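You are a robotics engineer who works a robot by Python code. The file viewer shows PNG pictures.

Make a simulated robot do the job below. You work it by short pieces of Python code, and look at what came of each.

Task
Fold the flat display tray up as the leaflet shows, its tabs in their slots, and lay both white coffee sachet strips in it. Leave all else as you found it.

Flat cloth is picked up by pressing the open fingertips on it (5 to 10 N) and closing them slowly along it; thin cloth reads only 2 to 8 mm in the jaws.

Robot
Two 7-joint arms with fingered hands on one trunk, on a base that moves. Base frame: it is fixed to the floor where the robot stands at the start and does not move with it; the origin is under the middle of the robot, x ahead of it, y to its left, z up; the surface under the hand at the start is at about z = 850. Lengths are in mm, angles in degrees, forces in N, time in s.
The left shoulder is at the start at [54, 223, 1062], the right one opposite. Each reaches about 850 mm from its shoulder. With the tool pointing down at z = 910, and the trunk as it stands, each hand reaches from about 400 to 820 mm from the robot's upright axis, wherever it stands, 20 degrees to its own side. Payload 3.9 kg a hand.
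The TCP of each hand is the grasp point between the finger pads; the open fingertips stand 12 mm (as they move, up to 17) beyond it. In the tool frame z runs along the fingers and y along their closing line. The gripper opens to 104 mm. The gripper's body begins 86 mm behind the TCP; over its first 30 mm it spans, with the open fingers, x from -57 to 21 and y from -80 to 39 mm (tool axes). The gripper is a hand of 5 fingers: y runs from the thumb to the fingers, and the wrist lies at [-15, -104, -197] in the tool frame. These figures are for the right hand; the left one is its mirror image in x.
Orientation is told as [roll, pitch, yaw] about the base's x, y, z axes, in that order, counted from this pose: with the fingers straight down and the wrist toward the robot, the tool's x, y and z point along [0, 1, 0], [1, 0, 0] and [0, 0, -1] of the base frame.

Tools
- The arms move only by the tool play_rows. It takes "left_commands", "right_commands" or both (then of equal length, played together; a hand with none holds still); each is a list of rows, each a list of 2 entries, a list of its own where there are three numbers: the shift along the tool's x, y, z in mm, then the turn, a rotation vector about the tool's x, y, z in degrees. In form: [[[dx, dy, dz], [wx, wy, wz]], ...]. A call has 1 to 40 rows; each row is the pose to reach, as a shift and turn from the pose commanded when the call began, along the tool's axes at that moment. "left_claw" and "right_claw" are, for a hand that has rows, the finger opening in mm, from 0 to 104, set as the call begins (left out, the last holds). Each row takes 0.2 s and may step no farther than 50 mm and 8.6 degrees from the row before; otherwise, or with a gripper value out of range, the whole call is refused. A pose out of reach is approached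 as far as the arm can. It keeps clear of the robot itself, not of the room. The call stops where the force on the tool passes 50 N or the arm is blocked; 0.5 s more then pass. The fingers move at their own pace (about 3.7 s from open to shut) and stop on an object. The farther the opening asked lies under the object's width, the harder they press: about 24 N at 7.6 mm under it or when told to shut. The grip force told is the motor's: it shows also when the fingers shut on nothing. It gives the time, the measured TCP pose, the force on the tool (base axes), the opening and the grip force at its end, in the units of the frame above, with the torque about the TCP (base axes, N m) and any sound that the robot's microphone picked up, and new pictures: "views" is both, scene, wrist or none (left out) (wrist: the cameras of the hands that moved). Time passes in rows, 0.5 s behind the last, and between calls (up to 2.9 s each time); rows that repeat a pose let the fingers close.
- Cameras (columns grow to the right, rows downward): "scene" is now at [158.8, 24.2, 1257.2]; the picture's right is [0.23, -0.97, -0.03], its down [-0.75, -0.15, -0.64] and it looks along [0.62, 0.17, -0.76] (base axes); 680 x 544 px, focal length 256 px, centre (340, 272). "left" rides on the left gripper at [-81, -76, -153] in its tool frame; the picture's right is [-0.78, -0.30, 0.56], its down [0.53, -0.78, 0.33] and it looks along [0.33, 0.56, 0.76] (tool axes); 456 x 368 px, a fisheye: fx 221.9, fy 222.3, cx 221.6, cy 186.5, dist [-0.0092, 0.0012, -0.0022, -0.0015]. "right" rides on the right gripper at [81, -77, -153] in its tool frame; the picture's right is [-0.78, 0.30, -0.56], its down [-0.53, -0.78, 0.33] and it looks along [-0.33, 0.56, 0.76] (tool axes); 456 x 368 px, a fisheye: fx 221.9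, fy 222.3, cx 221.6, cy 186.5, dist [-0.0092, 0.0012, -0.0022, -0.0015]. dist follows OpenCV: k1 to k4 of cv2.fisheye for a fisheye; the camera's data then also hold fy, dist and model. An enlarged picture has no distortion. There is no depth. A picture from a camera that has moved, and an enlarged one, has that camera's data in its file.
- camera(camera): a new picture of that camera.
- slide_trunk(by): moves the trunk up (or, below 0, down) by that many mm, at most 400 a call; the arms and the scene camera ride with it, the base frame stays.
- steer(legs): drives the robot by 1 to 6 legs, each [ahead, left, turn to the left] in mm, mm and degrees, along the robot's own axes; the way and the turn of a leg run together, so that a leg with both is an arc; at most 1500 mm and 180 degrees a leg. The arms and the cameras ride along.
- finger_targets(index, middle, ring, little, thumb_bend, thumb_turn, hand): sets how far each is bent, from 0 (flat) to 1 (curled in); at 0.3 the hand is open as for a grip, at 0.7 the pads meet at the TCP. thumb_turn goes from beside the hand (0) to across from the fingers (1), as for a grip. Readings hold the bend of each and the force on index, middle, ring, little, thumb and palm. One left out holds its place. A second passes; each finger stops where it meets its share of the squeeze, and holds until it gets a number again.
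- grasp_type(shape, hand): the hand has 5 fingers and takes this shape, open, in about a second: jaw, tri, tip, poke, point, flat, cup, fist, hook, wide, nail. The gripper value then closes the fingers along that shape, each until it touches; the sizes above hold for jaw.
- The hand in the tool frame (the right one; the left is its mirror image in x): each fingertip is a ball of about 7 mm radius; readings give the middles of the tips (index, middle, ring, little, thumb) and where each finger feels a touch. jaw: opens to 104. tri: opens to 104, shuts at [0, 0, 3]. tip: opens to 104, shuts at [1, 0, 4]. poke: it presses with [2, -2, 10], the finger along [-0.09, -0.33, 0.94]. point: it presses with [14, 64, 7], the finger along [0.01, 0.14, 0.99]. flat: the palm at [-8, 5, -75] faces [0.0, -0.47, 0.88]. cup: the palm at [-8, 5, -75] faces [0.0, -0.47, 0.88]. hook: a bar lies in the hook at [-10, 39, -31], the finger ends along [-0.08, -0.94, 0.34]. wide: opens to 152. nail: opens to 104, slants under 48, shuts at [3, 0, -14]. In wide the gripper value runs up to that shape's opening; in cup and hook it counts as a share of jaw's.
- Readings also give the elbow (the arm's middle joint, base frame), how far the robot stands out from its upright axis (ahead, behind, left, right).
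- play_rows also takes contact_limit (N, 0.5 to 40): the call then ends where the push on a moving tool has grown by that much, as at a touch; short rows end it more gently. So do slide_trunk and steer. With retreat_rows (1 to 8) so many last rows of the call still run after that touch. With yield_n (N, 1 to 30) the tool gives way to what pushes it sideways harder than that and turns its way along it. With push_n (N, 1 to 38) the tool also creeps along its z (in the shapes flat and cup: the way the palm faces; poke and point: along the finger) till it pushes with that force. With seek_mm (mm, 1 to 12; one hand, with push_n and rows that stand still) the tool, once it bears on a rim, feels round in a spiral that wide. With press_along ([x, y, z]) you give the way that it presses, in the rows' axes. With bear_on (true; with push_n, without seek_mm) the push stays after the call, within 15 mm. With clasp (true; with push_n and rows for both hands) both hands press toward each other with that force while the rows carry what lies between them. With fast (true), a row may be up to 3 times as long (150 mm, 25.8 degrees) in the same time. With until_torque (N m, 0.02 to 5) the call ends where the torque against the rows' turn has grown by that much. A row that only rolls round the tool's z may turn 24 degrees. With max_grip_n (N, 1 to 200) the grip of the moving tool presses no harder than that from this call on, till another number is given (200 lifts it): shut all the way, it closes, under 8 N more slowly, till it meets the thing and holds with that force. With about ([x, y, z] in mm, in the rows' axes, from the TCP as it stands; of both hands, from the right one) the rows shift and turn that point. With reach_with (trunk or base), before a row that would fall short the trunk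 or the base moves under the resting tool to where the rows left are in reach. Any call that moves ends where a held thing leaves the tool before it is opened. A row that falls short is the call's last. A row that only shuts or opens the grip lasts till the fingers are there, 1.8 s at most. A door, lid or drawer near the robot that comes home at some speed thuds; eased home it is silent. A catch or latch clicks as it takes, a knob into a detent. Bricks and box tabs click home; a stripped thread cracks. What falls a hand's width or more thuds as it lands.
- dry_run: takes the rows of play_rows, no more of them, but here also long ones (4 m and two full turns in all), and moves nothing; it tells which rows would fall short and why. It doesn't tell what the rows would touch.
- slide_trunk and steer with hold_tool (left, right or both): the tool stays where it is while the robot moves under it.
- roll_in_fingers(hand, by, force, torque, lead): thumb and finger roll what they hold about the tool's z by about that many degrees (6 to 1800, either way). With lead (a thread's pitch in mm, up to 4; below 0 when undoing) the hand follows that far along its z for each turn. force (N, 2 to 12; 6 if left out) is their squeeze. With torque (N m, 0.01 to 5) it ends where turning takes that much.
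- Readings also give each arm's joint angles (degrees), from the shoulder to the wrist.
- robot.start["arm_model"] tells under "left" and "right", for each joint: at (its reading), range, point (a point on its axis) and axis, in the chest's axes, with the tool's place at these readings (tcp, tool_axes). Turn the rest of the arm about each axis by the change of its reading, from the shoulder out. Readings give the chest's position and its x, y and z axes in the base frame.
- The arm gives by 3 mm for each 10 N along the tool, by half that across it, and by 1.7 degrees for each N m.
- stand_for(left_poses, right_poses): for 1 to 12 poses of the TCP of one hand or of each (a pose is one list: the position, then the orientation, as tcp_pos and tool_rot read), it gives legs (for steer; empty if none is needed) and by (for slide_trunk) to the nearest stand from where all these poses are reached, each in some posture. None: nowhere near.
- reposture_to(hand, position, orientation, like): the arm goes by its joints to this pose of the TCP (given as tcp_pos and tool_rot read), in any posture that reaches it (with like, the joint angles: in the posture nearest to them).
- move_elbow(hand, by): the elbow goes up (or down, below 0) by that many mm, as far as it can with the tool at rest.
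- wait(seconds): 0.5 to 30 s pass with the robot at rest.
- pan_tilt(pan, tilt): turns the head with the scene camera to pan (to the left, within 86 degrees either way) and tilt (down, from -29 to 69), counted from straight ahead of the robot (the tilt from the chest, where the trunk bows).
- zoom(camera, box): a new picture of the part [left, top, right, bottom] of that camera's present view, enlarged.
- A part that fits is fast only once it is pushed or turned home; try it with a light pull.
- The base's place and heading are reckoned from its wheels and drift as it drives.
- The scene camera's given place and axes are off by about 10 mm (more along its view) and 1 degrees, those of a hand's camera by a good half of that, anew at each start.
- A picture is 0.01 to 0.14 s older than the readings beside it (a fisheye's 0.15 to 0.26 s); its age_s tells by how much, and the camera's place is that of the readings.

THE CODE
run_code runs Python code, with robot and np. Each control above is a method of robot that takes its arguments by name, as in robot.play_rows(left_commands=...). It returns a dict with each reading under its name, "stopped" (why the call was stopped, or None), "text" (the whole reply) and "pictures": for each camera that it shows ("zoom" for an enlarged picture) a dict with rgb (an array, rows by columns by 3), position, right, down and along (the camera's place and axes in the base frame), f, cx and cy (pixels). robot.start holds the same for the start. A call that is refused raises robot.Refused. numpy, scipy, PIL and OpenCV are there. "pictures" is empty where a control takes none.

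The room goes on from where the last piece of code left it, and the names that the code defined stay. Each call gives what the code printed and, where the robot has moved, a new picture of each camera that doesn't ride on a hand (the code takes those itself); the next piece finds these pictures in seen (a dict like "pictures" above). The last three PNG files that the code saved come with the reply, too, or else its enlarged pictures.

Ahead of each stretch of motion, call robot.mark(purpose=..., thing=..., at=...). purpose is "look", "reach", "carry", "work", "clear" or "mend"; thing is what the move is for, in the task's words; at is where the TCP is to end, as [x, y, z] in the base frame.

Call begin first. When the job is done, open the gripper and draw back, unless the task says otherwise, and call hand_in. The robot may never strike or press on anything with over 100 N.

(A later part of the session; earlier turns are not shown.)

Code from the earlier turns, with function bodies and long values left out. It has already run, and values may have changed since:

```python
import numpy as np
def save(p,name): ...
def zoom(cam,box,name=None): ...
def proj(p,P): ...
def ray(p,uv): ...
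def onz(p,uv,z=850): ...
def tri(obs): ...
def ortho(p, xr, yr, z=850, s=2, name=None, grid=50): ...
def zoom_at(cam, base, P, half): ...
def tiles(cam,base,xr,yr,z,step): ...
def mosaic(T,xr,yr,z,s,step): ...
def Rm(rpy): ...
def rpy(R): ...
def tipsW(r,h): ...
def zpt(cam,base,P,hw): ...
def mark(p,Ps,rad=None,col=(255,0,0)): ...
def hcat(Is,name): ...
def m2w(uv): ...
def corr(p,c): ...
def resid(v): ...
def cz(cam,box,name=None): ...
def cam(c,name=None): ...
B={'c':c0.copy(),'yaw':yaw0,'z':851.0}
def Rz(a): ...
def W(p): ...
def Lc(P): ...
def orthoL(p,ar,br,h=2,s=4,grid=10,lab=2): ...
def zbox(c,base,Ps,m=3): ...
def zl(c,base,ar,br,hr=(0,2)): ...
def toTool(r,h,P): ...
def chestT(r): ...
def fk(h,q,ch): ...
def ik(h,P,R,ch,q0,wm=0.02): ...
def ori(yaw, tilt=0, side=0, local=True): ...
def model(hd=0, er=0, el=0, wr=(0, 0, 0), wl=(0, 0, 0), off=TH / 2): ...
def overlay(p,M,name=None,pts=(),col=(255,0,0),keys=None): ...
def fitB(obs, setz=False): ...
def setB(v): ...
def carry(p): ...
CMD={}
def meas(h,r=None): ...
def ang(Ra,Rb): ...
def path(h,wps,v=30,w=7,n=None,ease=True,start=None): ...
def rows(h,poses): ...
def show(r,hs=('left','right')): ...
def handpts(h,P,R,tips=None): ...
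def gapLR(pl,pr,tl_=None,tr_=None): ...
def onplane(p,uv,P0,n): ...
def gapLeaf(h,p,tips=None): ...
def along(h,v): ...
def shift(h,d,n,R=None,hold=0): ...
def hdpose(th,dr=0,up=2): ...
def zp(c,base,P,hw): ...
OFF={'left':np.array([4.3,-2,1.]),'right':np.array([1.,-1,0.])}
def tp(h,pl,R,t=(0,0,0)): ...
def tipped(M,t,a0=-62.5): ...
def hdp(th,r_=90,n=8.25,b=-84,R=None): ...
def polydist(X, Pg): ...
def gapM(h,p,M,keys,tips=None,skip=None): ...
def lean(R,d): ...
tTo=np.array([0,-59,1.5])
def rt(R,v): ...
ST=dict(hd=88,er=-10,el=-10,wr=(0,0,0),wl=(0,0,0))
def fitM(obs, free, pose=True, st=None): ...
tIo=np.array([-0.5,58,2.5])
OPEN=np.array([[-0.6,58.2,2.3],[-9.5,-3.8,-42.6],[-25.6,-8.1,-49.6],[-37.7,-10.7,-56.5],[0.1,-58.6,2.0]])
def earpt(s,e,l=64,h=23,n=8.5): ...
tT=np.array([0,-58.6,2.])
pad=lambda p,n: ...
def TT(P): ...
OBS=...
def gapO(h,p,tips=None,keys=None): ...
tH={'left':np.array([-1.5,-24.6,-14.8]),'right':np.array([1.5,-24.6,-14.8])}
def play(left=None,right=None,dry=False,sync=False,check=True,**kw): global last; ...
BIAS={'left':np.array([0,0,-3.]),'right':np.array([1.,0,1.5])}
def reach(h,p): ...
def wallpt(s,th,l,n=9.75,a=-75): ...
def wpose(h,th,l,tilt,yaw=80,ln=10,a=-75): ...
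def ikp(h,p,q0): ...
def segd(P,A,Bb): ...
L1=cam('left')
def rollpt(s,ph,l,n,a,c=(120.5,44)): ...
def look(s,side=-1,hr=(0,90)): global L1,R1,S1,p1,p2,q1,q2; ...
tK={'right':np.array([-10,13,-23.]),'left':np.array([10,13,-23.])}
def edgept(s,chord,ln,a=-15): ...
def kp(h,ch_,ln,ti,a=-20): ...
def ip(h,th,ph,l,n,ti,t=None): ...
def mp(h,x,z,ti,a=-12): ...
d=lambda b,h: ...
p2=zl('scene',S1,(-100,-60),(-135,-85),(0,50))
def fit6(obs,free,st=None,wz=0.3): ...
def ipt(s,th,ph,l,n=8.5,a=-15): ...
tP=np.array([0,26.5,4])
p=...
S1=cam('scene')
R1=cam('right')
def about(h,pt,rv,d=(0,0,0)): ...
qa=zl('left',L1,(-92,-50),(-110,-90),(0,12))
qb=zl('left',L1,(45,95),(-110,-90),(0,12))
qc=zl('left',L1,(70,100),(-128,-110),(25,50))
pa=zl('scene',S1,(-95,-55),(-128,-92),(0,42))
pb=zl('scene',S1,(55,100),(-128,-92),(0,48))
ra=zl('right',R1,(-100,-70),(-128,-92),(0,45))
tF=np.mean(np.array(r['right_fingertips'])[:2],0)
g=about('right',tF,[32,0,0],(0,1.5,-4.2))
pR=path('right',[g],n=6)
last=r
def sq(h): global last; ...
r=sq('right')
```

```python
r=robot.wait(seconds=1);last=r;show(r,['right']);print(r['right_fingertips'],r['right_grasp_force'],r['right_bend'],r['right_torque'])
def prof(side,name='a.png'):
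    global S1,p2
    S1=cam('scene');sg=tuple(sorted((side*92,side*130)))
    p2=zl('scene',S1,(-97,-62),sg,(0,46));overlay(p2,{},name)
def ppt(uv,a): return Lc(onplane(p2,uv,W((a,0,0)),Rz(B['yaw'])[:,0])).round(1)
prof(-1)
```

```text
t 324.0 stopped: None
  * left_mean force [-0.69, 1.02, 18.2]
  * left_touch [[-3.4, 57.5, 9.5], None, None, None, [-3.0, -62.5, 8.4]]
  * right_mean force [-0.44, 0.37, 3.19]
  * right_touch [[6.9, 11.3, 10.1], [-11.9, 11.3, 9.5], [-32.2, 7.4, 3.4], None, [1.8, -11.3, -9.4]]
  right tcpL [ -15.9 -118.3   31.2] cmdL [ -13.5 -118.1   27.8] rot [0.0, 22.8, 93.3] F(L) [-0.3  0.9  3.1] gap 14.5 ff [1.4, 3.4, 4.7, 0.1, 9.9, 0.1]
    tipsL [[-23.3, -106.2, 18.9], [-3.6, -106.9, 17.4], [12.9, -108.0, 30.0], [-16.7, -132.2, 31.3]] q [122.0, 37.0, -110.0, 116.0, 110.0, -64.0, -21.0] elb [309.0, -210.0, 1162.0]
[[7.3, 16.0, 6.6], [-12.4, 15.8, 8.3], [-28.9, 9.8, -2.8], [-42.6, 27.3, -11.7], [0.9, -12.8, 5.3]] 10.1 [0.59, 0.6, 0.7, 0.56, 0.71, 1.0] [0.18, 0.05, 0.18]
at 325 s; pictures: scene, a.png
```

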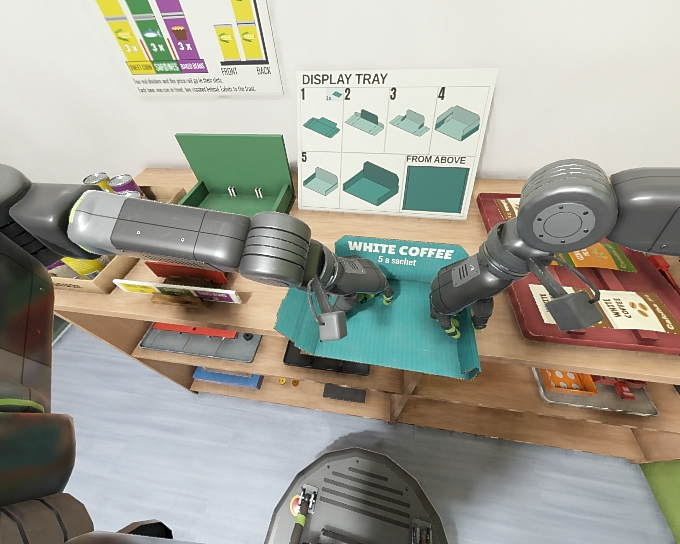

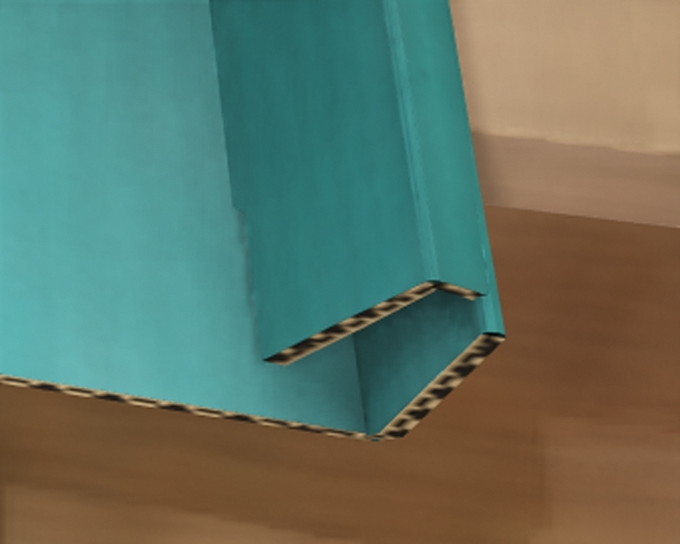

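```python
print(ppt((373,437),-89.7),ppt((493,338),-91.2),ppt((437,287),-87),ppt((275,361),-83.8))
g=mp('right',5.5,17.5,-19,a=-15)
pR=[CMD['right']]*2+path('right',[g],n=3,ease=False)
r=play(right=pR+[pR[-1]],right_claw=20);print(r['right_fingertips'],r['right_bend'])
prof(-1)
```

```text
[ -89.7 -123.5    0.5] [ -91.2 -123.3   40.9] [ -87.  -117.2   42.9] [ -83.8 -111.2    5.1]
t 329.3 stopped: None
  * left_touch [[-3.2, 55.4, 9.8], None, None, None, [-2.1, -64.2, 8.1]]
  * right_touch [[5.5, 10.1, 7.2], None, None, None, None]
  * right joints allow a turn about the tool's z of [170.0, -160.0]
  left tcpL [-0.7 50.1 11.7] cmdL [-4.4 51.9  2. ] rot [0.2, -1.0, -49.7] F(L) [ 0.7  0.6 18.2] gap 85.8 ff [7.8, 0.0, 0.0, 0.0, 10.6, 0.0]
    tipsL [[30.9, 9.6, 8.4], [3.7, 59.4, 58.7], [14.7, 71.3, 67.5], [-37.9, 94.8, 9.7]] q [109.0, 47.0, -102.0, 132.0, 66.0, -52.0, 46.0] elb [289.0, 644.0, 1101.0]
  right tcpL [ -15.3 -115.2   21.7] cmdL [ -13.5 -115.7   20.6] rot [0.0, 19.1, 93.0] F(L) [1.2 1.5 1. ] gap 18.1 ff [2.0, 0.1, 0.0, 0.0, 0.0, 0.0]
    tipsL [[-21.2, -103.5, 13.9], [-4.3, -101.9, 14.3], [12.3, -98.5, 15.8], [-15.2, -133.3, 25.3]] q [120.0, 39.0, -109.0, 116.0, 109.0, -61.0, -22.0] elb [303.0, -218.0, 1153.0]
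[[5.8, 13.6, 3.5], [-11.1, 15.0, 2.6], [-27.7, 17.7, 0.1], [-42.6, 20.3, -11.5], [-0.1, -18.3, 2.5]] [0.65, 0.64, 0.62, 0.62, 0.63, 1.0]
at 330 s; pictures: scene, a.png
```

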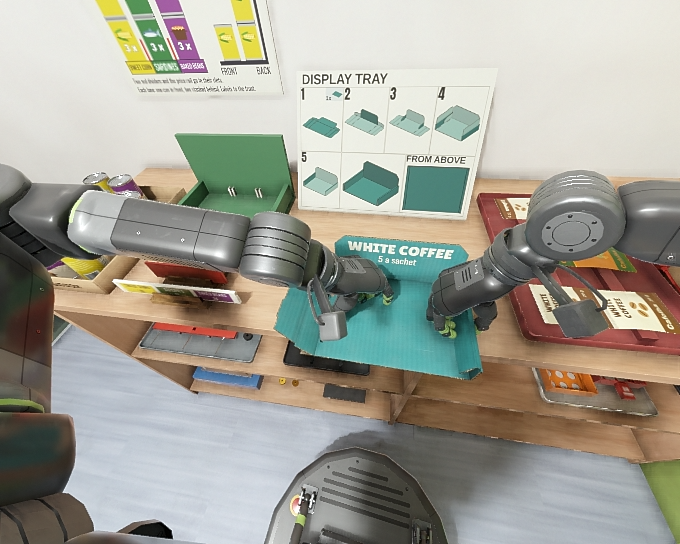

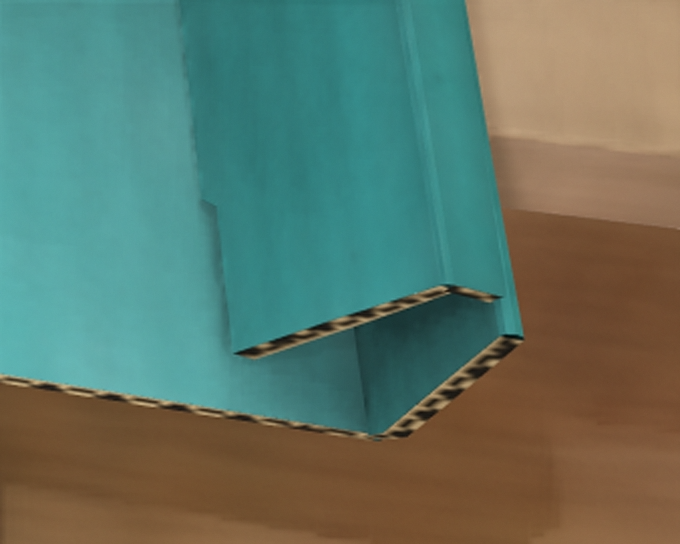

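```python
import inspect
print(B, ST, OFF)
prof(-1)
```

```text
{'c': array([400.58, 208.76]), 'yaw': np.float64(2.9112986075189387), 'z': 850.2} {'hd': 83, 'er': 87, 'el': 85, 'wr': (58, 56, 30), 'wl': (48, 2, 2)} {'left': array([ 0. ,  0.5, -3. ]), 'right': array([ 1.5, -0.8,  0. ])}
at 332 s; pictures: a.png
```

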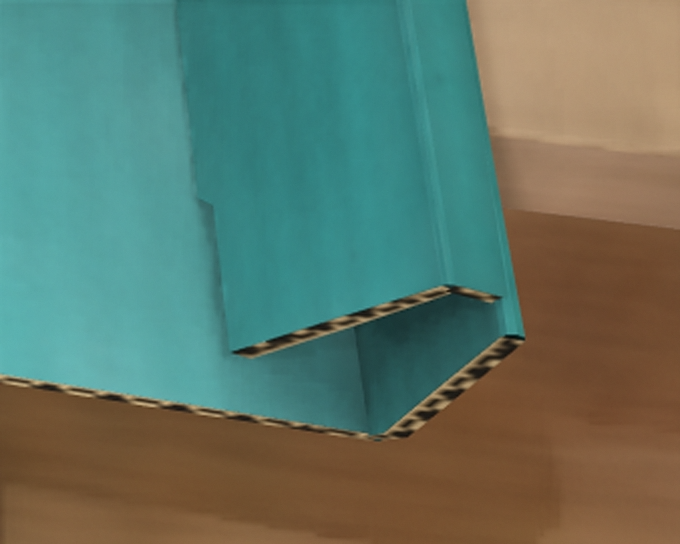

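```python
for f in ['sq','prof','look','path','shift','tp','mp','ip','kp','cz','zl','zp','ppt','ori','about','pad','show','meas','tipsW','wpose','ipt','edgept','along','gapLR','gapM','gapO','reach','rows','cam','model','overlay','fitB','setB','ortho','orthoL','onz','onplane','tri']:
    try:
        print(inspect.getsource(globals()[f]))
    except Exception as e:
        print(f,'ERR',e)
print(tT,tTo,tIo,tH,tK,tP,BIAS)
p=cam('scene');save(p['rgb'],'a.png')
p=cam('right');save(p['rgb'],'b.png')
p=cam('left');save(p['rgb'],'c.png')
```

```text
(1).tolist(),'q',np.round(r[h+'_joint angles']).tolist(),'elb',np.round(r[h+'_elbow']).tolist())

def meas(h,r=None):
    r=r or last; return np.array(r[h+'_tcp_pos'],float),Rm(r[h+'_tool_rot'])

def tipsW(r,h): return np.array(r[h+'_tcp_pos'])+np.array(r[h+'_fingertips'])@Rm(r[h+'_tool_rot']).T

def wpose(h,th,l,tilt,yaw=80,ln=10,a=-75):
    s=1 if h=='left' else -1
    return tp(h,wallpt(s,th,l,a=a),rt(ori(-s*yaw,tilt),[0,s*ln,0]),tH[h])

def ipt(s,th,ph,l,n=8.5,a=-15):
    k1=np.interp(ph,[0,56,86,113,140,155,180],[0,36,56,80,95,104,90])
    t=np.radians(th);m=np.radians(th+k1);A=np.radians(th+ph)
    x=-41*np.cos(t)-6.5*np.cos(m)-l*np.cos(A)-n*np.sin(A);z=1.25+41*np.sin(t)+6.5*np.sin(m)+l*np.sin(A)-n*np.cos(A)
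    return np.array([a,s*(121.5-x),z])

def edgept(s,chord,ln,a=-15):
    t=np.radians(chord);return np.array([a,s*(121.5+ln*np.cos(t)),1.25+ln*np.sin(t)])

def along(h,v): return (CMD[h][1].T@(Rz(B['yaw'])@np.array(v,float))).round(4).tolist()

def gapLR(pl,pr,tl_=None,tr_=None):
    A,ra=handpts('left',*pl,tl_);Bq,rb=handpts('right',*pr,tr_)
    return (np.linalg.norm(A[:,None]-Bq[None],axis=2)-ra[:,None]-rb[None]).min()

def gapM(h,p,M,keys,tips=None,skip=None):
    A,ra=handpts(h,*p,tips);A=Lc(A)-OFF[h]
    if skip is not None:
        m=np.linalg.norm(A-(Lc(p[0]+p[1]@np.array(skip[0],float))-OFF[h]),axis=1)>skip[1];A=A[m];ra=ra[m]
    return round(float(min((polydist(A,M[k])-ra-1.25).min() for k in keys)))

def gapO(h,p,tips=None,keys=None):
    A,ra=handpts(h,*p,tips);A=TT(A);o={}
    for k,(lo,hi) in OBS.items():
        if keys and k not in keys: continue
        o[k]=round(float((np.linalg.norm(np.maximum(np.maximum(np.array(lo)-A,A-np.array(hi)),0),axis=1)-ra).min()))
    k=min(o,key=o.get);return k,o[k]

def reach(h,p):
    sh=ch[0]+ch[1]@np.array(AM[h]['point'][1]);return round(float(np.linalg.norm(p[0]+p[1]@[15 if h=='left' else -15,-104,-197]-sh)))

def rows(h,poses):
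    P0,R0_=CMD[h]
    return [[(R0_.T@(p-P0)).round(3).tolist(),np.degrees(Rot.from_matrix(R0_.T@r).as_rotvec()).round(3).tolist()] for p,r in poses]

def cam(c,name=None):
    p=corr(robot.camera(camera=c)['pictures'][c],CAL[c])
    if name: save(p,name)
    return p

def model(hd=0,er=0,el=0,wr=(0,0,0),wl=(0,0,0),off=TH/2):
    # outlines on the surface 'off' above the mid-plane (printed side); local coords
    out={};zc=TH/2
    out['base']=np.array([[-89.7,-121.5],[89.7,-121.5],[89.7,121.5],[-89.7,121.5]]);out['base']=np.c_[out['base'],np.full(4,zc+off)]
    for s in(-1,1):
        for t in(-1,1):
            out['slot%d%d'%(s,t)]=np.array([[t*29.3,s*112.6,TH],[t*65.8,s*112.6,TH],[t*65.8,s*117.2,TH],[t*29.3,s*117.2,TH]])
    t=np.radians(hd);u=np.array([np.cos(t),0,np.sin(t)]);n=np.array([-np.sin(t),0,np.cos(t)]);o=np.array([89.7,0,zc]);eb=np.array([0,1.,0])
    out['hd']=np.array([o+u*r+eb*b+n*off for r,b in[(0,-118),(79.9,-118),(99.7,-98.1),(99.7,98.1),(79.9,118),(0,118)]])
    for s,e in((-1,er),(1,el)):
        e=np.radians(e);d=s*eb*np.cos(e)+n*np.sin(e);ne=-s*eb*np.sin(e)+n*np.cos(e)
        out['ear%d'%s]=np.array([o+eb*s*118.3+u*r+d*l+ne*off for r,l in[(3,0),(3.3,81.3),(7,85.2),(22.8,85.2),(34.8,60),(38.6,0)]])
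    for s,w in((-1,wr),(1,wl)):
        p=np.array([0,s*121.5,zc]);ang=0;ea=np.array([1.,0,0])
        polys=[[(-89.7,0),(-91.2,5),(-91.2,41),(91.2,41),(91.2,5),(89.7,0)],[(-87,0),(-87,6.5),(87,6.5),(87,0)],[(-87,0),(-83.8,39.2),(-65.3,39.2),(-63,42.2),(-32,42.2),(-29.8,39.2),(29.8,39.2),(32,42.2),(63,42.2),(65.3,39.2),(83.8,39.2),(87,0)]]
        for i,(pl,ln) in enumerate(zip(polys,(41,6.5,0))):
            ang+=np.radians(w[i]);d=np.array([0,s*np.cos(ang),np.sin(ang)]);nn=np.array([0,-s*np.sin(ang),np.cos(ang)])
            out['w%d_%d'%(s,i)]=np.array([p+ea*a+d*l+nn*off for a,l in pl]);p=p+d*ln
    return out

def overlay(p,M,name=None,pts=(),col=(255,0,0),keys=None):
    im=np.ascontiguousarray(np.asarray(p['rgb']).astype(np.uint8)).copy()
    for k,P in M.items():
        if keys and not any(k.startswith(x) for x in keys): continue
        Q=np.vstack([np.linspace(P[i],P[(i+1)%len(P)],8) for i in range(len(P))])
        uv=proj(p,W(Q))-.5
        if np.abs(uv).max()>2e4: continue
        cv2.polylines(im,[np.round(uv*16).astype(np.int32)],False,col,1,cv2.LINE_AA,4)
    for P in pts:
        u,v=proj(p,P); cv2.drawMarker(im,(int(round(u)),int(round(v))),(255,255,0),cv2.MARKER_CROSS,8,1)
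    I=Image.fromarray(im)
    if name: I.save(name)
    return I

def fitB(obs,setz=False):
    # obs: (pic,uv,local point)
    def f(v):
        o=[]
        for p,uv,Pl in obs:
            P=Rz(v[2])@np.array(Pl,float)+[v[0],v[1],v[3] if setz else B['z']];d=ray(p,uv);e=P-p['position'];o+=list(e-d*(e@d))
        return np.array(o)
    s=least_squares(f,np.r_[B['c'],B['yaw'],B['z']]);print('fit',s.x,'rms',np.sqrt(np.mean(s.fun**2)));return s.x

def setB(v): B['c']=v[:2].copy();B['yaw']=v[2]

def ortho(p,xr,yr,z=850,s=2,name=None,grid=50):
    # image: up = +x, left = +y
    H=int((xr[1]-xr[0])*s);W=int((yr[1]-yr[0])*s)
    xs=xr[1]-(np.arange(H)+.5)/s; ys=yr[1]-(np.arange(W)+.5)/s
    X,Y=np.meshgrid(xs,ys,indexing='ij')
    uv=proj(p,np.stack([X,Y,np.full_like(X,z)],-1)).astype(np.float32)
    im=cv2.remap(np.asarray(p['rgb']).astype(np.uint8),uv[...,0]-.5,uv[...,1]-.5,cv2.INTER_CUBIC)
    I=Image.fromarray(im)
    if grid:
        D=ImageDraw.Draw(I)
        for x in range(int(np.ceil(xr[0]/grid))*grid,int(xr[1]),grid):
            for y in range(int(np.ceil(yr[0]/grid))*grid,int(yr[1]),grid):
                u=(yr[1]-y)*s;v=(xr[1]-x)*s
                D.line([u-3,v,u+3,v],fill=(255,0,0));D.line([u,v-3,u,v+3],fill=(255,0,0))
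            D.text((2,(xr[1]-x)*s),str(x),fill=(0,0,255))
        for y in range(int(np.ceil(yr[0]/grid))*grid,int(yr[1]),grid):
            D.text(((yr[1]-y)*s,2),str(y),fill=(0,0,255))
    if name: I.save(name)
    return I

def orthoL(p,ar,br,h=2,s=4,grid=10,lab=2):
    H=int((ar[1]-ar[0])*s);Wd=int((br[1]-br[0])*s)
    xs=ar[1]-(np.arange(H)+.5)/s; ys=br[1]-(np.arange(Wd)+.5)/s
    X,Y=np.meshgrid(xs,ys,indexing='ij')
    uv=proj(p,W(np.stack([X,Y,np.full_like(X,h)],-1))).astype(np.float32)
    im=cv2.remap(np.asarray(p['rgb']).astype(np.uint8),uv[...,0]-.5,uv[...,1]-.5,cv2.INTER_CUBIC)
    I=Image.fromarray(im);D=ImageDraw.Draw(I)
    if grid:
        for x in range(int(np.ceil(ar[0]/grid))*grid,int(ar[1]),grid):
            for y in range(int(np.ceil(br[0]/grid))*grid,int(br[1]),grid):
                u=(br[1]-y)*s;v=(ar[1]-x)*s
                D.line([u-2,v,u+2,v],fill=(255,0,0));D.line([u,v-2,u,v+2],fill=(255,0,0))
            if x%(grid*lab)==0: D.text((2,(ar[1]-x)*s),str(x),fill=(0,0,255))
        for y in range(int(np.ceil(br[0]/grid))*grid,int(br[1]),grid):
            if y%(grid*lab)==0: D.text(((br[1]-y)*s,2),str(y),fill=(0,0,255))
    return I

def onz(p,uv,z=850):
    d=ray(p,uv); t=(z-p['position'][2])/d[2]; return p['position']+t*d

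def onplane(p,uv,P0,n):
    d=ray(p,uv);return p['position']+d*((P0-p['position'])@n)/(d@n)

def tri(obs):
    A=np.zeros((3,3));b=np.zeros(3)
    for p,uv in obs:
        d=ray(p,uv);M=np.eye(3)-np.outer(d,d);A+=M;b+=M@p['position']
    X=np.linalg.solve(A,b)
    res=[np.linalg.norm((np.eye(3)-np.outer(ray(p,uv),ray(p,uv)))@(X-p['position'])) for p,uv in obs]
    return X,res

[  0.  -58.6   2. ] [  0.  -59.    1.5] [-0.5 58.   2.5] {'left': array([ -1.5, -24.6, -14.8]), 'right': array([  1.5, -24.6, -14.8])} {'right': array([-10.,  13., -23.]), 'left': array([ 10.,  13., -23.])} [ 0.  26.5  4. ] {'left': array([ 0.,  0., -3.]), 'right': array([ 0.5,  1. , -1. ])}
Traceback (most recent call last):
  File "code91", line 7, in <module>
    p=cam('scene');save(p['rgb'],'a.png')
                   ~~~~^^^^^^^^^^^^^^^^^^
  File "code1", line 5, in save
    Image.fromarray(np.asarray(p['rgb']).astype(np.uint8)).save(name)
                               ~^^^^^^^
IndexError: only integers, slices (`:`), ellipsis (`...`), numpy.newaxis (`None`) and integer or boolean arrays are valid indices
at 334 s; pictures: none, as the robot has not moved
```

```python
cam('scene','a.png');cam('right','b.png');cam('left','c.png')
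```

```text
at 337 s; pictures: a.png, b.png, c.png
```

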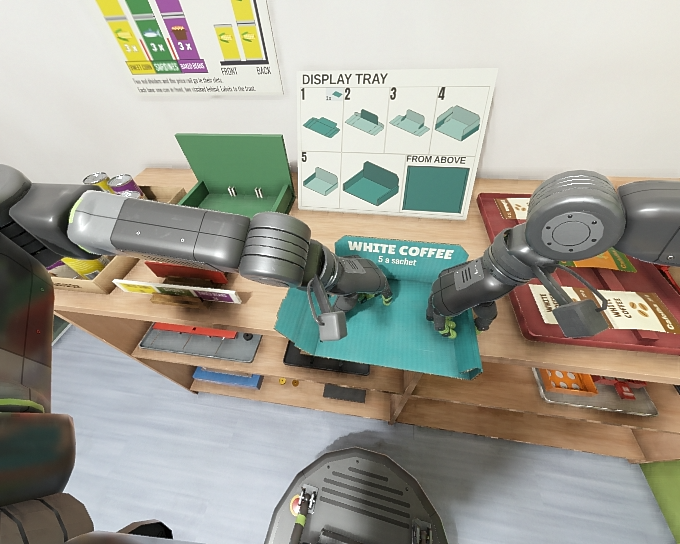

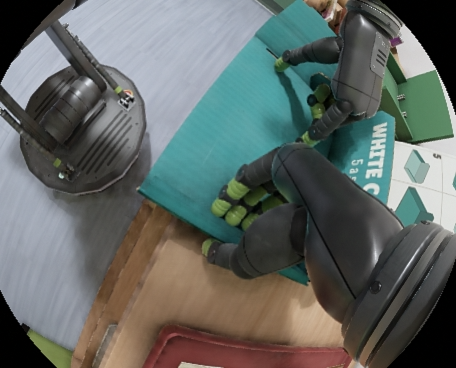

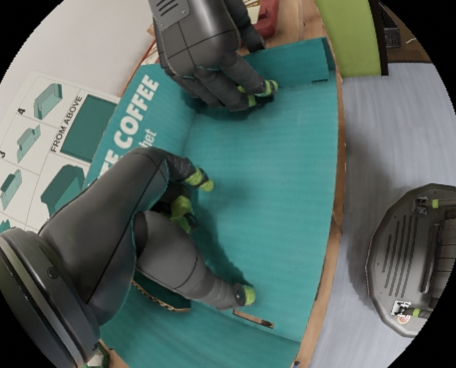

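```python
robot.mark(purpose='work',thing='display tray right side wall tabs',at=CMD['right'][0].round().tolist())
r=sq('right')
print(r['text'][-600:])
prof(-1)
```

```text
t 338.4 stopped: None
  * left_mean force [-0.61, 1.8, 18.32]
  * left_touch [[-2.7, 55.4, 10.0], None, None, None, [-3.1, -63.7, 8.6]]
  * right_mean force [0.87, -4.73, 0.48]
  * right_touch [[7.3, 6.3, 4.7], [-11.0, 6.6, 4.1], [-31.2, 5.7, 2.3], None, [0.8, -5.7, 0.1]]
  right tcpL [ -15.2 -118.7   20. ] cmdL [ -13.5 -115.7   20.6] rot [0.1, 19.1, 93.6] F(L) [ 0.7 -7.5 -0.9] gap 6.6 ff [3.6, 3.4, 9.5, 0.0, 23.5, 0.0]
    tipsL [[-22.4, -109.4, 14.1], [-5.0, -108.9, 16.1], [12.4, -109.3, 21.2], [-16.5, -128.1, 21.8]] q [120.0, 39.0, -109.0, 116.0, 109.0, -61.0, -23.0] elb [306.0, -222.0, 1149.0]
[[7.1, 10.8, 2.5], [-10.3, 10.5, 0.5], [-27.7, 8.2, -4.2], [-42.6, 20.3, -11.5], [1.4, -9.4, 1.4]] 19.7 [0.69, 0.69, 0.71, 0.62, 0.65, 1.0] [0.11, 0.08, 0.35]
0]
right_fingertips: [[7.1, 10.8, 2.5], [-10.3, 10.5, 0.5], [-27.7, 8.2, -4.2], [-42.6, 20.3, -11.5], [1.4, -9.4, 1.4]]
right_touch: [[7.3, 6.3, 4.7], [-11.0, 6.6, 4.1], [-31.2, 5.7, 2.3], -, [0.8, -5.7, 0.1]]
right_joint angles: [119.5, 39.3, -109.3, 116.4, 109.2, -61.4, -23.1]
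right_elbow: [306.0, -221.9, 1149.3]
trunk travel left (down, up): [-185.0, 206.0]
robot x, y, heading: [2.1, 196.5, -0.2]
stands out: [457.0, 421.0, 520.0, 489.0]
chest position: [14.3, 194.5, 1069.5]
chest axes: [[0.9884, -0.0028, -0.1515], [0.003, 1.0, 0.0009], [0.1515, -0.0013, 0.9885]]
head pan, tilt: [13.4, 41.3]
at 339 s; pictures: scene, a.png
```

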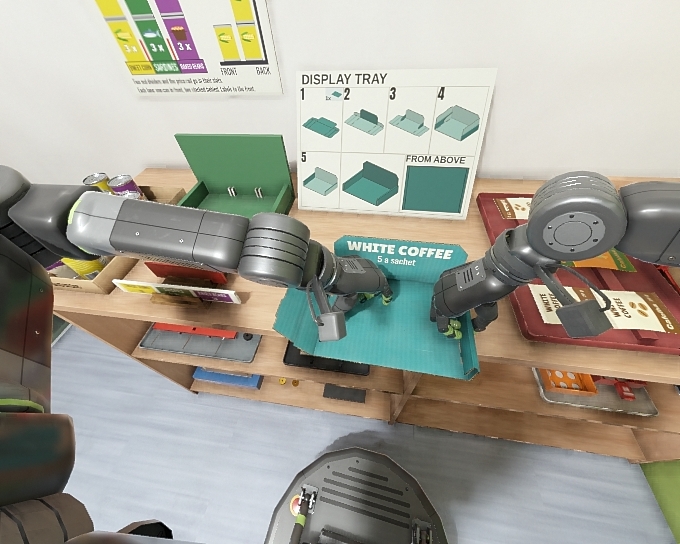

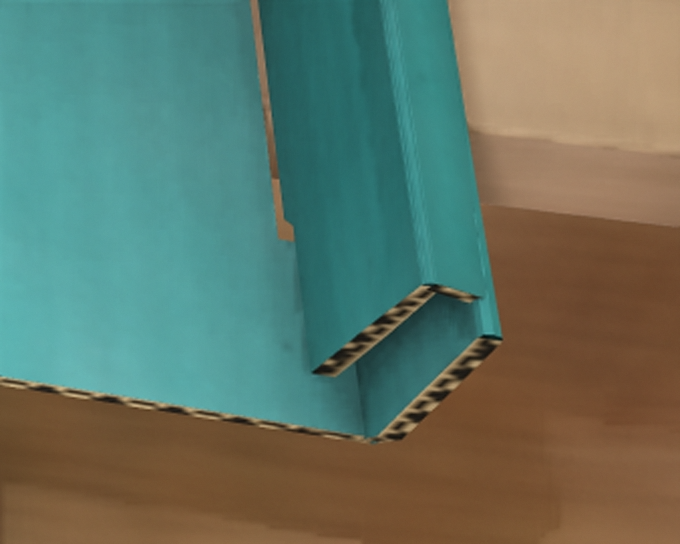

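```python
print(r['text'][:900])
L1=cam('left');q=zl('left',L1,(-100,100),(-130,-90),(0,45));overlay(q,{},'b.png')
S1=cam('scene');q=zl('scene',S1,(-100,100),(-135,135),(0,100));overlay(q,{},'c.png')
for uv in [(322,374),(430,288),(470,298),(490,340),(380,440)]: print(uv,ppt(uv,-85),ppt(uv,-90))
```

```text
t: 338.4
left_tcp_pos: [397.7, 257.2, 861.9]
left_tool_rot: [0.3, -1.1, -49.6]
left_wrist_force: [-1.5, 2.6, 18.9]
left_mean force: [-0.61, 1.8, 18.32]
left_torque: [-0.08, 0.02, -0.08]
left_finger_gap: 85.7
left_grasp_force: 0.1
left_shape: nail
left_bend: [0.36, 0.93, 0.95, 0.96, 0.38, 0.97]
left_finger forces: [10.3, 0.0, 0.0, 0.1, 8.0, 0.0]
left_fingertips: [[-0.6, 49.1, 3.8], [9.3, -3.9, -47.0], [25.3, -6.5, -55.8], [36.5, -7.3, -63.2], [-2.4, -58.1, 1.0]]
left_touch: [[-2.7, 55.4, 10.0], -, -, -, [-3.1, -63.7, 8.6]]
left_joint angles: [108.9, 47.5, -102.4, 132.6, 65.0, -52.1, 45.6]
left_elbow: [284.1, 650.5, 1101.2]
right_tcp_pos: [391.4, 89.4, 870.2]
right_tool_rot: [0.1, 19.1, 93.6]
right_wrist_force: [1.1, -7.5, -0.9]
right_mean force: [0.87, -4.73, 0.48]
right_torque: [0.11, 0.08, 0.35]
right_finger_gap: 6.6
right_grasp_force: 19.7
right_shape: fingers
right_bend: [0.69, 0.69, 
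(322, 374) [ -85.  -115.6    6.2] [ -90.  -111.    19.1]
(430, 288) [ -85.  -118.    37.5] [ -90.  -113.3   49.4]
(470, 298) [ -85.  -122.8   36.3] [ -90.  -118.    48.3]
(490, 340) [ -85.  -128.9   24.8] [ -90.  -123.9   37.2]
(380, 440) [ -85.  -128.6  -13. ] [ -90.  -123.6    0.5]
at 342 s; pictures: b.png, c.png
```

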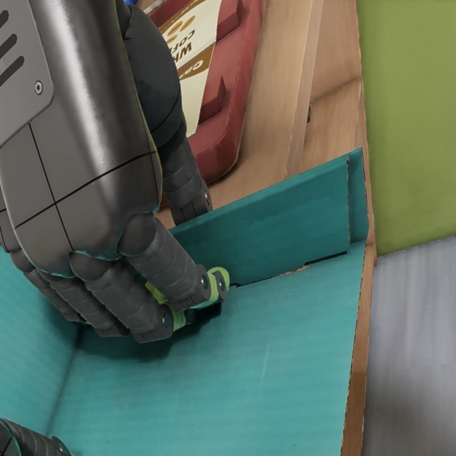

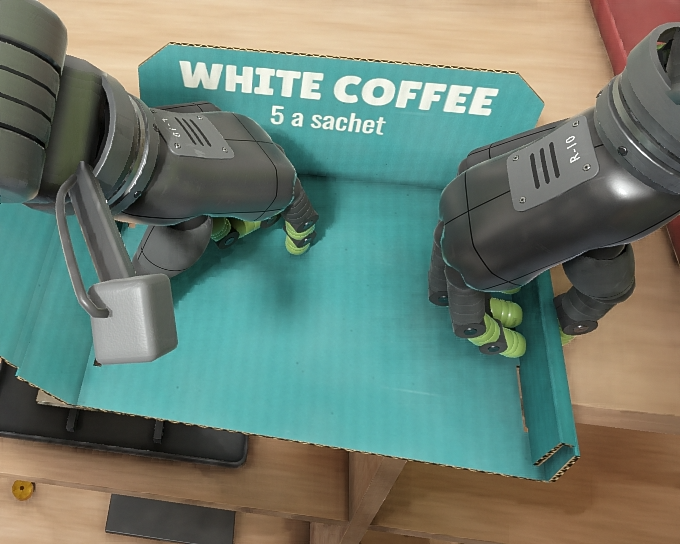

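```python
print([k for k in r]); print([k for k in robot.start])
print(r['text'][880:1300])
q=zl('left',L1,(-90,-20),(-122,-108),(0,12));overlay(q,{},'b.png')
q=zl('scene',S1,(-75,-20),(-122,-108),(0,12));overlay(q,{},'c.png')
```

```text
['stopped', 'text', 't', 'left_tcp_pos', 'left_tool_rot', 'left_wrist_force', 'left_mean force', 'left_torque', 'left_finger_gap', 'left_grasp_force', 'left_shape', 'left_bend', 'left_finger forces', 'left_fingertips', 'left_touch', 'left_joint angles', 'left_elbow', 'right_tcp_pos', 'right_tool_rot', 'right_wrist_force', 'right_mean force', 'right_torque', 'right_finger_gap', 'right_grasp_force', 'right_shape', 'right_bend', 'right_finger forces', 'right_fingertips', 'right_touch', 'right_joint angles', 'right_elbow', 'trunk travel left (down, up)', 'robot x, y, heading', 'stands out', 'chest position', 'chest axes', 'head pan, tilt', 'pictures']
['stopped', 'text', 't', 'left_tcp_pos', 'left_tool_rot', 'left_wrist_force', 'left_torque', 'left_finger_gap', 'left_grasp_force', 'left_shape', 'left_bend', 'left_finger forces', 'left_fingertips', 'left_joint angles', 'left_elbow', 'right_tcp_pos', 'right_tool_rot', 'right_wrist_force', 'right_torque', 'right_finger_gap', 'right_grasp_force', 'right_shape', 'right_bend', 'right_finger forces', 'right_fingertips', 'right_joint angles', 'right_elbow', 'trunk travel left (down, up)', 'robot x, y, heading', 'stands out', 'chest position', 'chest axes', 'head pan, tilt', 'pictures', 'arm_model']
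_bend: [0.69, 0.69, 0.71, 0.62, 0.65, 1.0]
right_finger forces: [3.6, 3.4, 9.5, 0.0, 23.5, 0.0]
right_fingertips: [[7.1, 10.8, 2.5], [-10.3, 10.5, 0.5], [-27.7, 8.2, -4.2], [-42.6, 20.3, -11.5], [1.4, -9.4, 1.4]]
right_touch: [[7.3, 6.3, 4.7], [-11.0, 6.6, 4.1], [-31.2, 5.7, 2.3], -, [0.8, -5.7, 0.1]]
right_joint angles: [119.5, 39.3, -109.3, 116.4, 109.2, -61.4, -23.1]
right_elbow: [306.0, -221.9, 1149.3]
trunk trav
at 344 s; pictures: b.png, c.png
```

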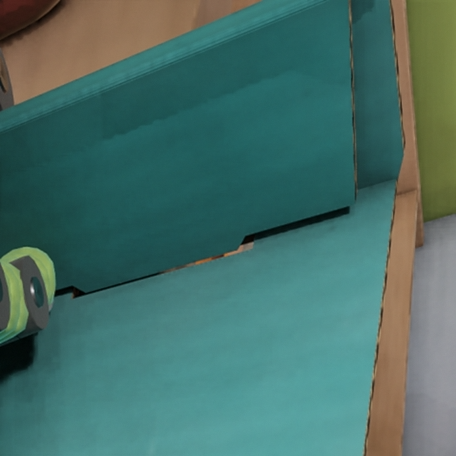

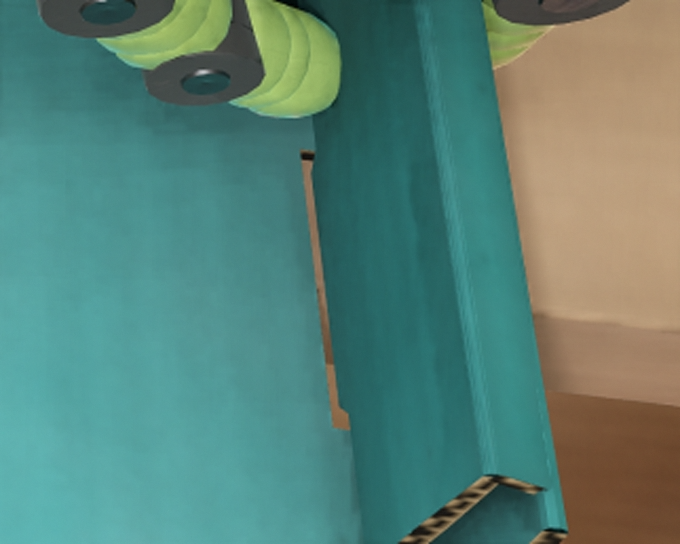

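```python
robot.mark(purpose='clear',thing='display tray right side wall',at=(CMD['right'][0]+[0,0,70]).round().tolist())
r=play(right=shift('right',(0,-3,2),4,hold=1),right_claw=30)
prof(-1)
L1=cam('left');q=zl('left',L1,(-100,100),(-130,-90),(0,45));overlay(q,{},'b.png')
q=zl('left',L1,(-90,-20),(-122,-108),(0,12));overlay(q,{},'c.png')
```

```text
t 346.9 stopped: None
  * left_touch [[-3.3, 54.7, 9.9], None, None, None, [-1.8, -63.5, 8.4]]
  * right joints allow a turn about the tool's z of [180.0, -160.0]
  left tcpL [-0.4 48.9 11.8] cmdL [-4.4 51.9  2. ] rot [0.2, -1.1, -49.6] F(L) [-0.7  0.4 18.1] gap 86.7 ff [9.4, 0.0, 0.1, 0.1, 8.5, 0.0]
    tipsL [[29.5, 8.1, 8.3], [3.9, 58.3, 58.7], [14.9, 70.2, 67.6], [-37.6, 93.5, 9.7]] q [109.0, 47.0, -102.0, 132.0, 65.0, -52.0, 46.0] elb [288.0, 643.0, 1100.0]
  right tcpL [ -15.4 -118.4   21.8] cmdL [ -13.5 -118.7   22.6] rot [-0.1, 19.2, 93.0] F(L) [ 0.8 -0.6 -0.5] gap 30.1 ff [0.0, 0.0, 0.0, 0.1, 0.0, 0.0]
    tipsL [[-21.5, -98.5, 10.8], [-4.3, -99.7, 10.7], [12.8, -97.6, 14.2], [-14.8, -141.5, 26.3]] q [120.0, 40.0, -109.0, 117.0, 109.0, -61.0, -22.0] elb [301.0, -220.0, 1151.0]
at 348 s; pictures: scene, a.png, b.png, c.png
```

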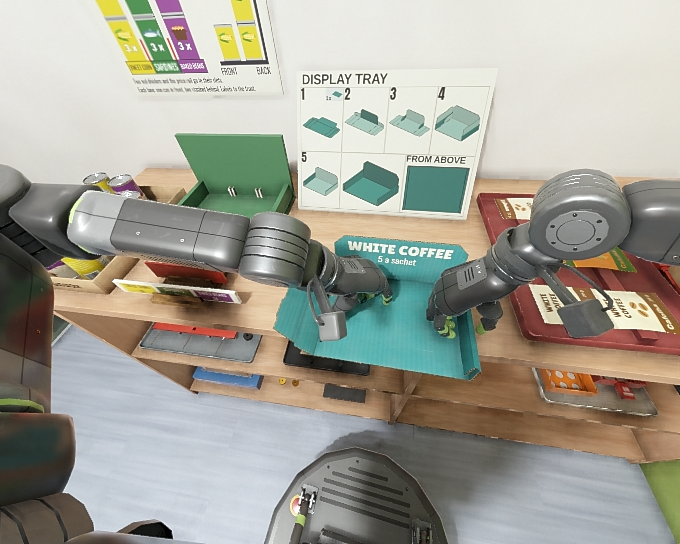

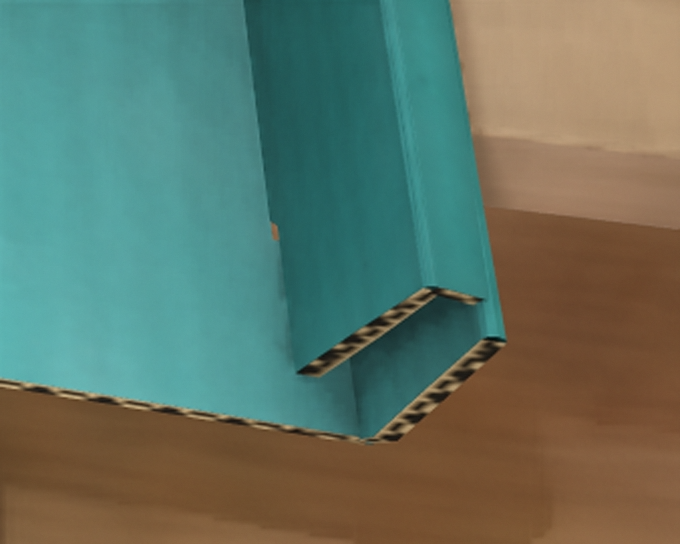

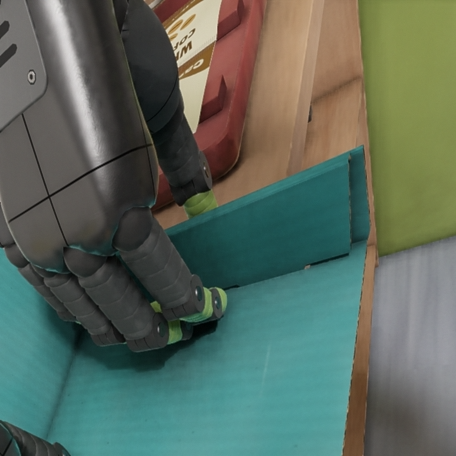

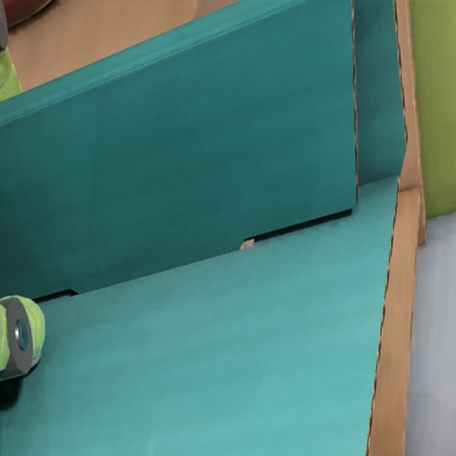

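```python
ST['wr']=(89,95,83);ST['hd']=85
print(OBS, OPEN.keys() if hasattr(OPEN,'keys') else OPEN)
B0=dict(c=B['c'].copy(),yaw=B['yaw'],z=B['z'])
DR=np.array([46,-20,0.])
# left: ease, drag
PL,RL=CMD['left'];Rb=Rz(B['yaw'])
pL=path('left',[(PL+[0,0,4.5],RL)],n=7,ease=False)
pL+=path('left',[(PL+[0,0,4.5]+Rb@(DR+[2,-1,0]),RL)],n=12,start=pL[-1])
pR=path('right',[tp('right',(-15,-118,45),ori(90,-15)),tp('right',(-10,-120,78),ori(85,-3))],n=8)
# predicted frame
B['c']=B0['c']+(Rb@(DR+[0,-2,0]))[:2]
M=model(**ST)
e=pL[-1]
pL+=path('left',[(e[0]+[0,0,45],RL),tp('left',(-15,85,105),ori(-70,3)),kp('left',66,132,14),kp('left',58,112,24)],n=20,start=e)
pR=pad(pR,24)
pR+=path('right',[tp('right',(-45,-88,62),ori(55),tT)],n=15,start=pR[-1])
print(len(pL),len(pR))
for i in range(19,39,2):
    print(i,'LR',round(gapLR(pL[i],pR[i],OPEN['left'] if hasattr(OPEN,'keys') else None,None)),'LM',gapM('left',pL[i],M,['hd','ear1','w1_0','w1_2']),gapO('left',pL[i]),reach('left',pL[i]),reach('right',pR[i]))
for w in [(51,92,29),(51,85,29),(57,83.5,29),(66,81.5,24),(76,79,17),(95,72,2),(127,54.5,-8)]:
    p=kp('left',*w);print(w,gapO('left',p),reach('left',p),(Lc(p[0]+p[1]@[0,-59,2])-OFF['left']).round())
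play(pL,pR,dry=True)
Bpred=B['c'].copy();B['c']=B0['c'].copy()
```

```text
{'rail': ((30, 234, 0), (50, 490, 58)), 'div': ((70, 280, 0), (135, 465, 66)), 'rack': ((198, 233, 0), (400, 500, 62)), 'cans': ((5, 495, 0), (380, 800, 130)), 'red': ((35, -540, 0), (440, -244, 24)), 'table': ((0, -900, -25), (450, 900, 0))} [[ -0.6  58.2   2.3]
 [ -9.5  -3.8 -42.6]
 [-25.6  -8.1 -49.6]
 [-37.7 -10.7 -56.5]
 [  0.1 -58.6   2. ]]
39 39
19 LR 66 LM 15 ('table', -3) 343 364
21 LR 63 LM 25 ('table', 13) 343 364
23 LR 63 LM 43 ('table', 41) 345 364
25 LR 62 LM 50 ('table', 72) 351 364
27 LR 67 LM 43 ('table', 89) 354 362
29 LR 83 LM 19 ('table', 86) 354 360
31 LR 116 LM 29 ('rail', 77) 362 359
33 LR 135 LM 49 ('rail', 51) 377 358
35 LR 131 LM 42 ('rail', 46) 381 358
37 LR 130 LM 34 ('table', 36) 383 358
(51, 92, 29) ('table', 6) 389 [-30. 230.  16.]
(51, 85, 29) ('table', 0) 388 [-30. 226.  11.]
(57, 83.5, 29) ('table', 4) 385 [-30. 218.  15.]
(66, 81.5, 24) ('table', 13) 378 [-30. 210.  24.]
(76, 79, 17) ('table', 23) 371 [-30. 202.  33.]
(95, 72, 2) ('table', 35) 368 [-30. 186.  45.]
(127, 54.5, -8) ('table', 2) 373 [-30. 163.  30.]
every row is in reach
left fingertips at the last pose, as now bent (base frame): [[412.0, 323.0, 935.0], [417.0, 395.0, 959.0], [432.0, 402.0, 965.0], [443.0, 406.0, 971.0], [404.0, 424.0, 893.0]]
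right fingertips at the last pose, as now bent (base frame): [[444.0, 169.0, 910.0], [457.0, 159.0, 910.0], [472.0, 151.0, 914.0], [487.0, 146.0, 926.0], [425.0, 128.0, 911.0]]
at 351 s; pictures: scene
```

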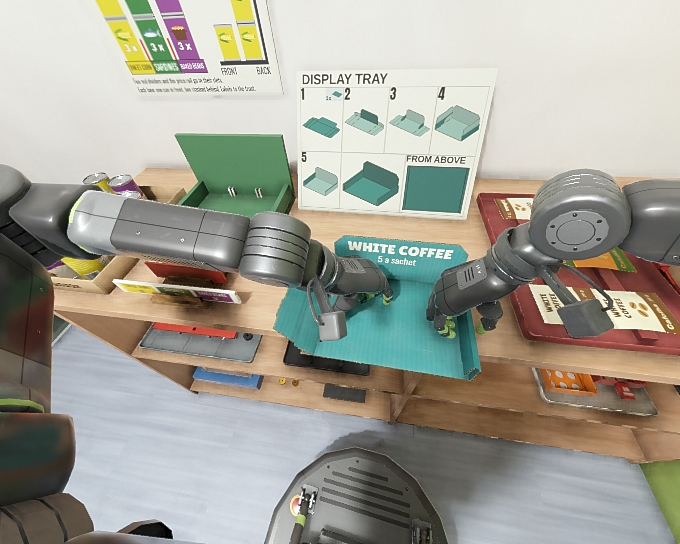

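```python
robot.mark(purpose='carry',thing='display tray, fully onto the table',at=pL[18][0].round().tolist())
r=play(pL[:19],pR[:19],right_claw=104)
if not r['stopped']:
    robot.mark(purpose='reach',thing='display tray left side wall',at=pL[-1][0].round().tolist())
    r=play(pL[19:],pR[19:])
B['c']=Bpred.copy()
S1=cam('scene');q=zl('scene',S1,(-100,100),(-135,185),(0,100));overlay(q,model(**ST),'a.png');overlay(q,{},'b.png')
```

```text
t 356.1 stopped: None
  * left_touch [[-3.7, 54.6, 9.7], None, None, None, [-4.0, -62.8, 8.4]]
  * left joints allow a turn about the tool's z of [200.0, -110.0]
  * right joints allow a turn about the tool's z of [210.0, -160.0]
  left tcpL [46.1 29.5 12.1] cmdL [43.6 30.9  6.5] rot [0.0, -0.9, -49.6] F(L) [-3.1  0.3  8.8] gap 84.5 ff [4.8, 0.0, 0.0, 0.0, 3.9, 0.0]
    tipsL [[76.4, -11.8, 9.3], [50.6, 38.9, 59.0], [61.7, 50.8, 67.8], [11.5, 73.6, 10.5]] q [108.0, 42.0, -101.0, 122.0, 70.0, -50.0, 39.0] elb [308.0, 624.0, 1096.0]
  right tcpL [ -11.8 -119.9   77.7] cmdL [  -8.5 -120.8   78. ] rot [0.2, 2.9, 88.1] F(L) [ 0.1  0.2 -1. ] gap 96.3 ff [0.0, 0.1, 0.0, 0.0, 0.1, 0.1]
    tipsL [[-13.4, -60.8, 71.1], [3.7, -62.0, 70.4], [21.2, -62.2, 75.1], [-16.5, -178.9, 78.8]] q [120.0, 51.0, -102.0, 118.0, 119.0, -57.0, -28.0] elb [262.0, -272.0, 1136.0]
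t 361.6 stopped: None
  * left joints allow a turn about the tool's z of [150.0, -190.0]
  * right joints allow a turn about the tool's z of [180.0, -190.0]
  left tcpL [ 16.7 163.9  67.7] cmdL [ 16.  161.9  66.9] rot [0.5, -24.5, -87.0] F(L) [-0.1  0.4 -0.3] gap 92.7 ff [0.1, 0.1, 0.0, 0.0, 0.1, 0.0]
    tipsL [[16.5, 110.6, 89.6], [25.5, 187.0, 108.9], [41.4, 193.1, 116.0], [16.7, 216.5, 41.3]] q [91.0, 74.0, -83.0, 113.0, 141.0, -54.0, -66.0] elb [166.0, 726.0, 1052.0]
  right tcpL [ 33.5 -63.4  63.1] cmdL [ 36.1 -62.8  64. ] rot [0.2, 0.2, 58.2] F(L) [-0.1  0.3 -0.4] gap 96.3 ff [0.0, 0.1, 0.0, 0.0, 0.0, 0.0]
    tipsL [[61.7, -11.2, 59.3], [76.0, -20.7, 58.6], [90.9, -29.8, 63.3], [0.1, -112.3, 61.4]] q [125.0, 41.0, -112.0, 119.0, 93.0, -42.0, 22.0] elb [288.0, -224.0, 1172.0]
at 362 s; pictures: scene, a.png, b.png
```

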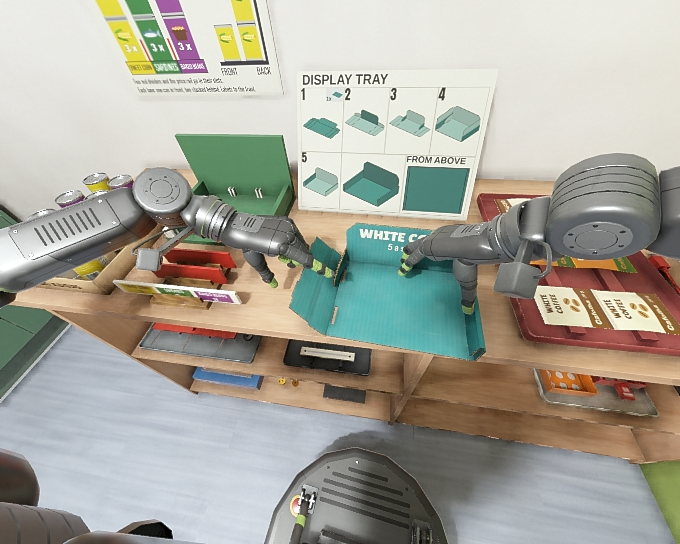

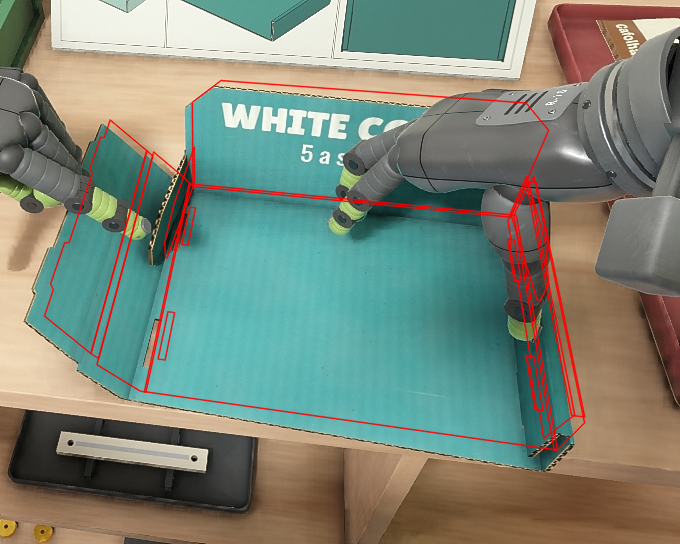

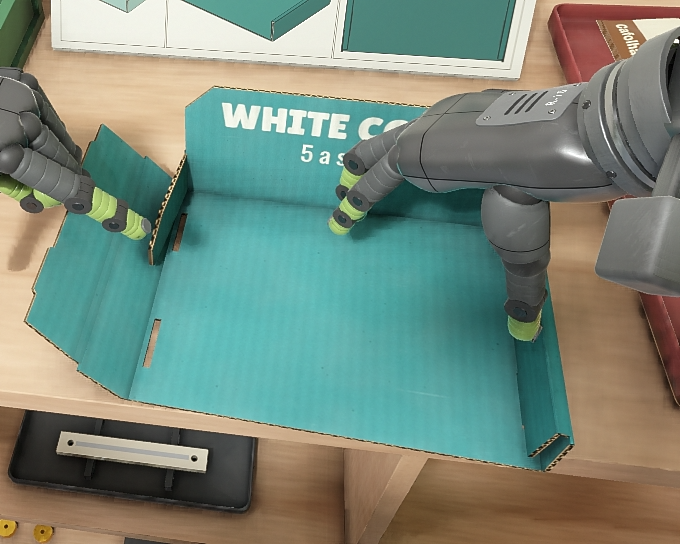

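```python
v=fitB([(q,(131,399),(-89.7,121.5,2.5)),(q,(545,470),(-89.7,-121.5,2.5)),(q,(144,367),(-65.8,117.2,2.5)),(q,(161,320),(-29.3,112.6,2.5)),(q,(186,214),(65.8,112.6,2.5))]);setB(v)
Z1=zl('scene',S1,(-100,-20),(100,190),(0,70));Z2=zl('scene',S1,(-100,-55),(-130,-100),(0,45));Z3=zl('scene',S1,(0,100),(100,190),(0,100))
M=model(**ST)
overlay(Z1,M,'a.png');overlay(Z2,M,'b.png');overlay(Z3,M,'c.png',tipsW(last,'left'))
```

```text
fit [437.7  195.37   1.67 850.2 ] rms 0.5556664747251807
at 365 s; pictures: a.png, b.png, c.png
```

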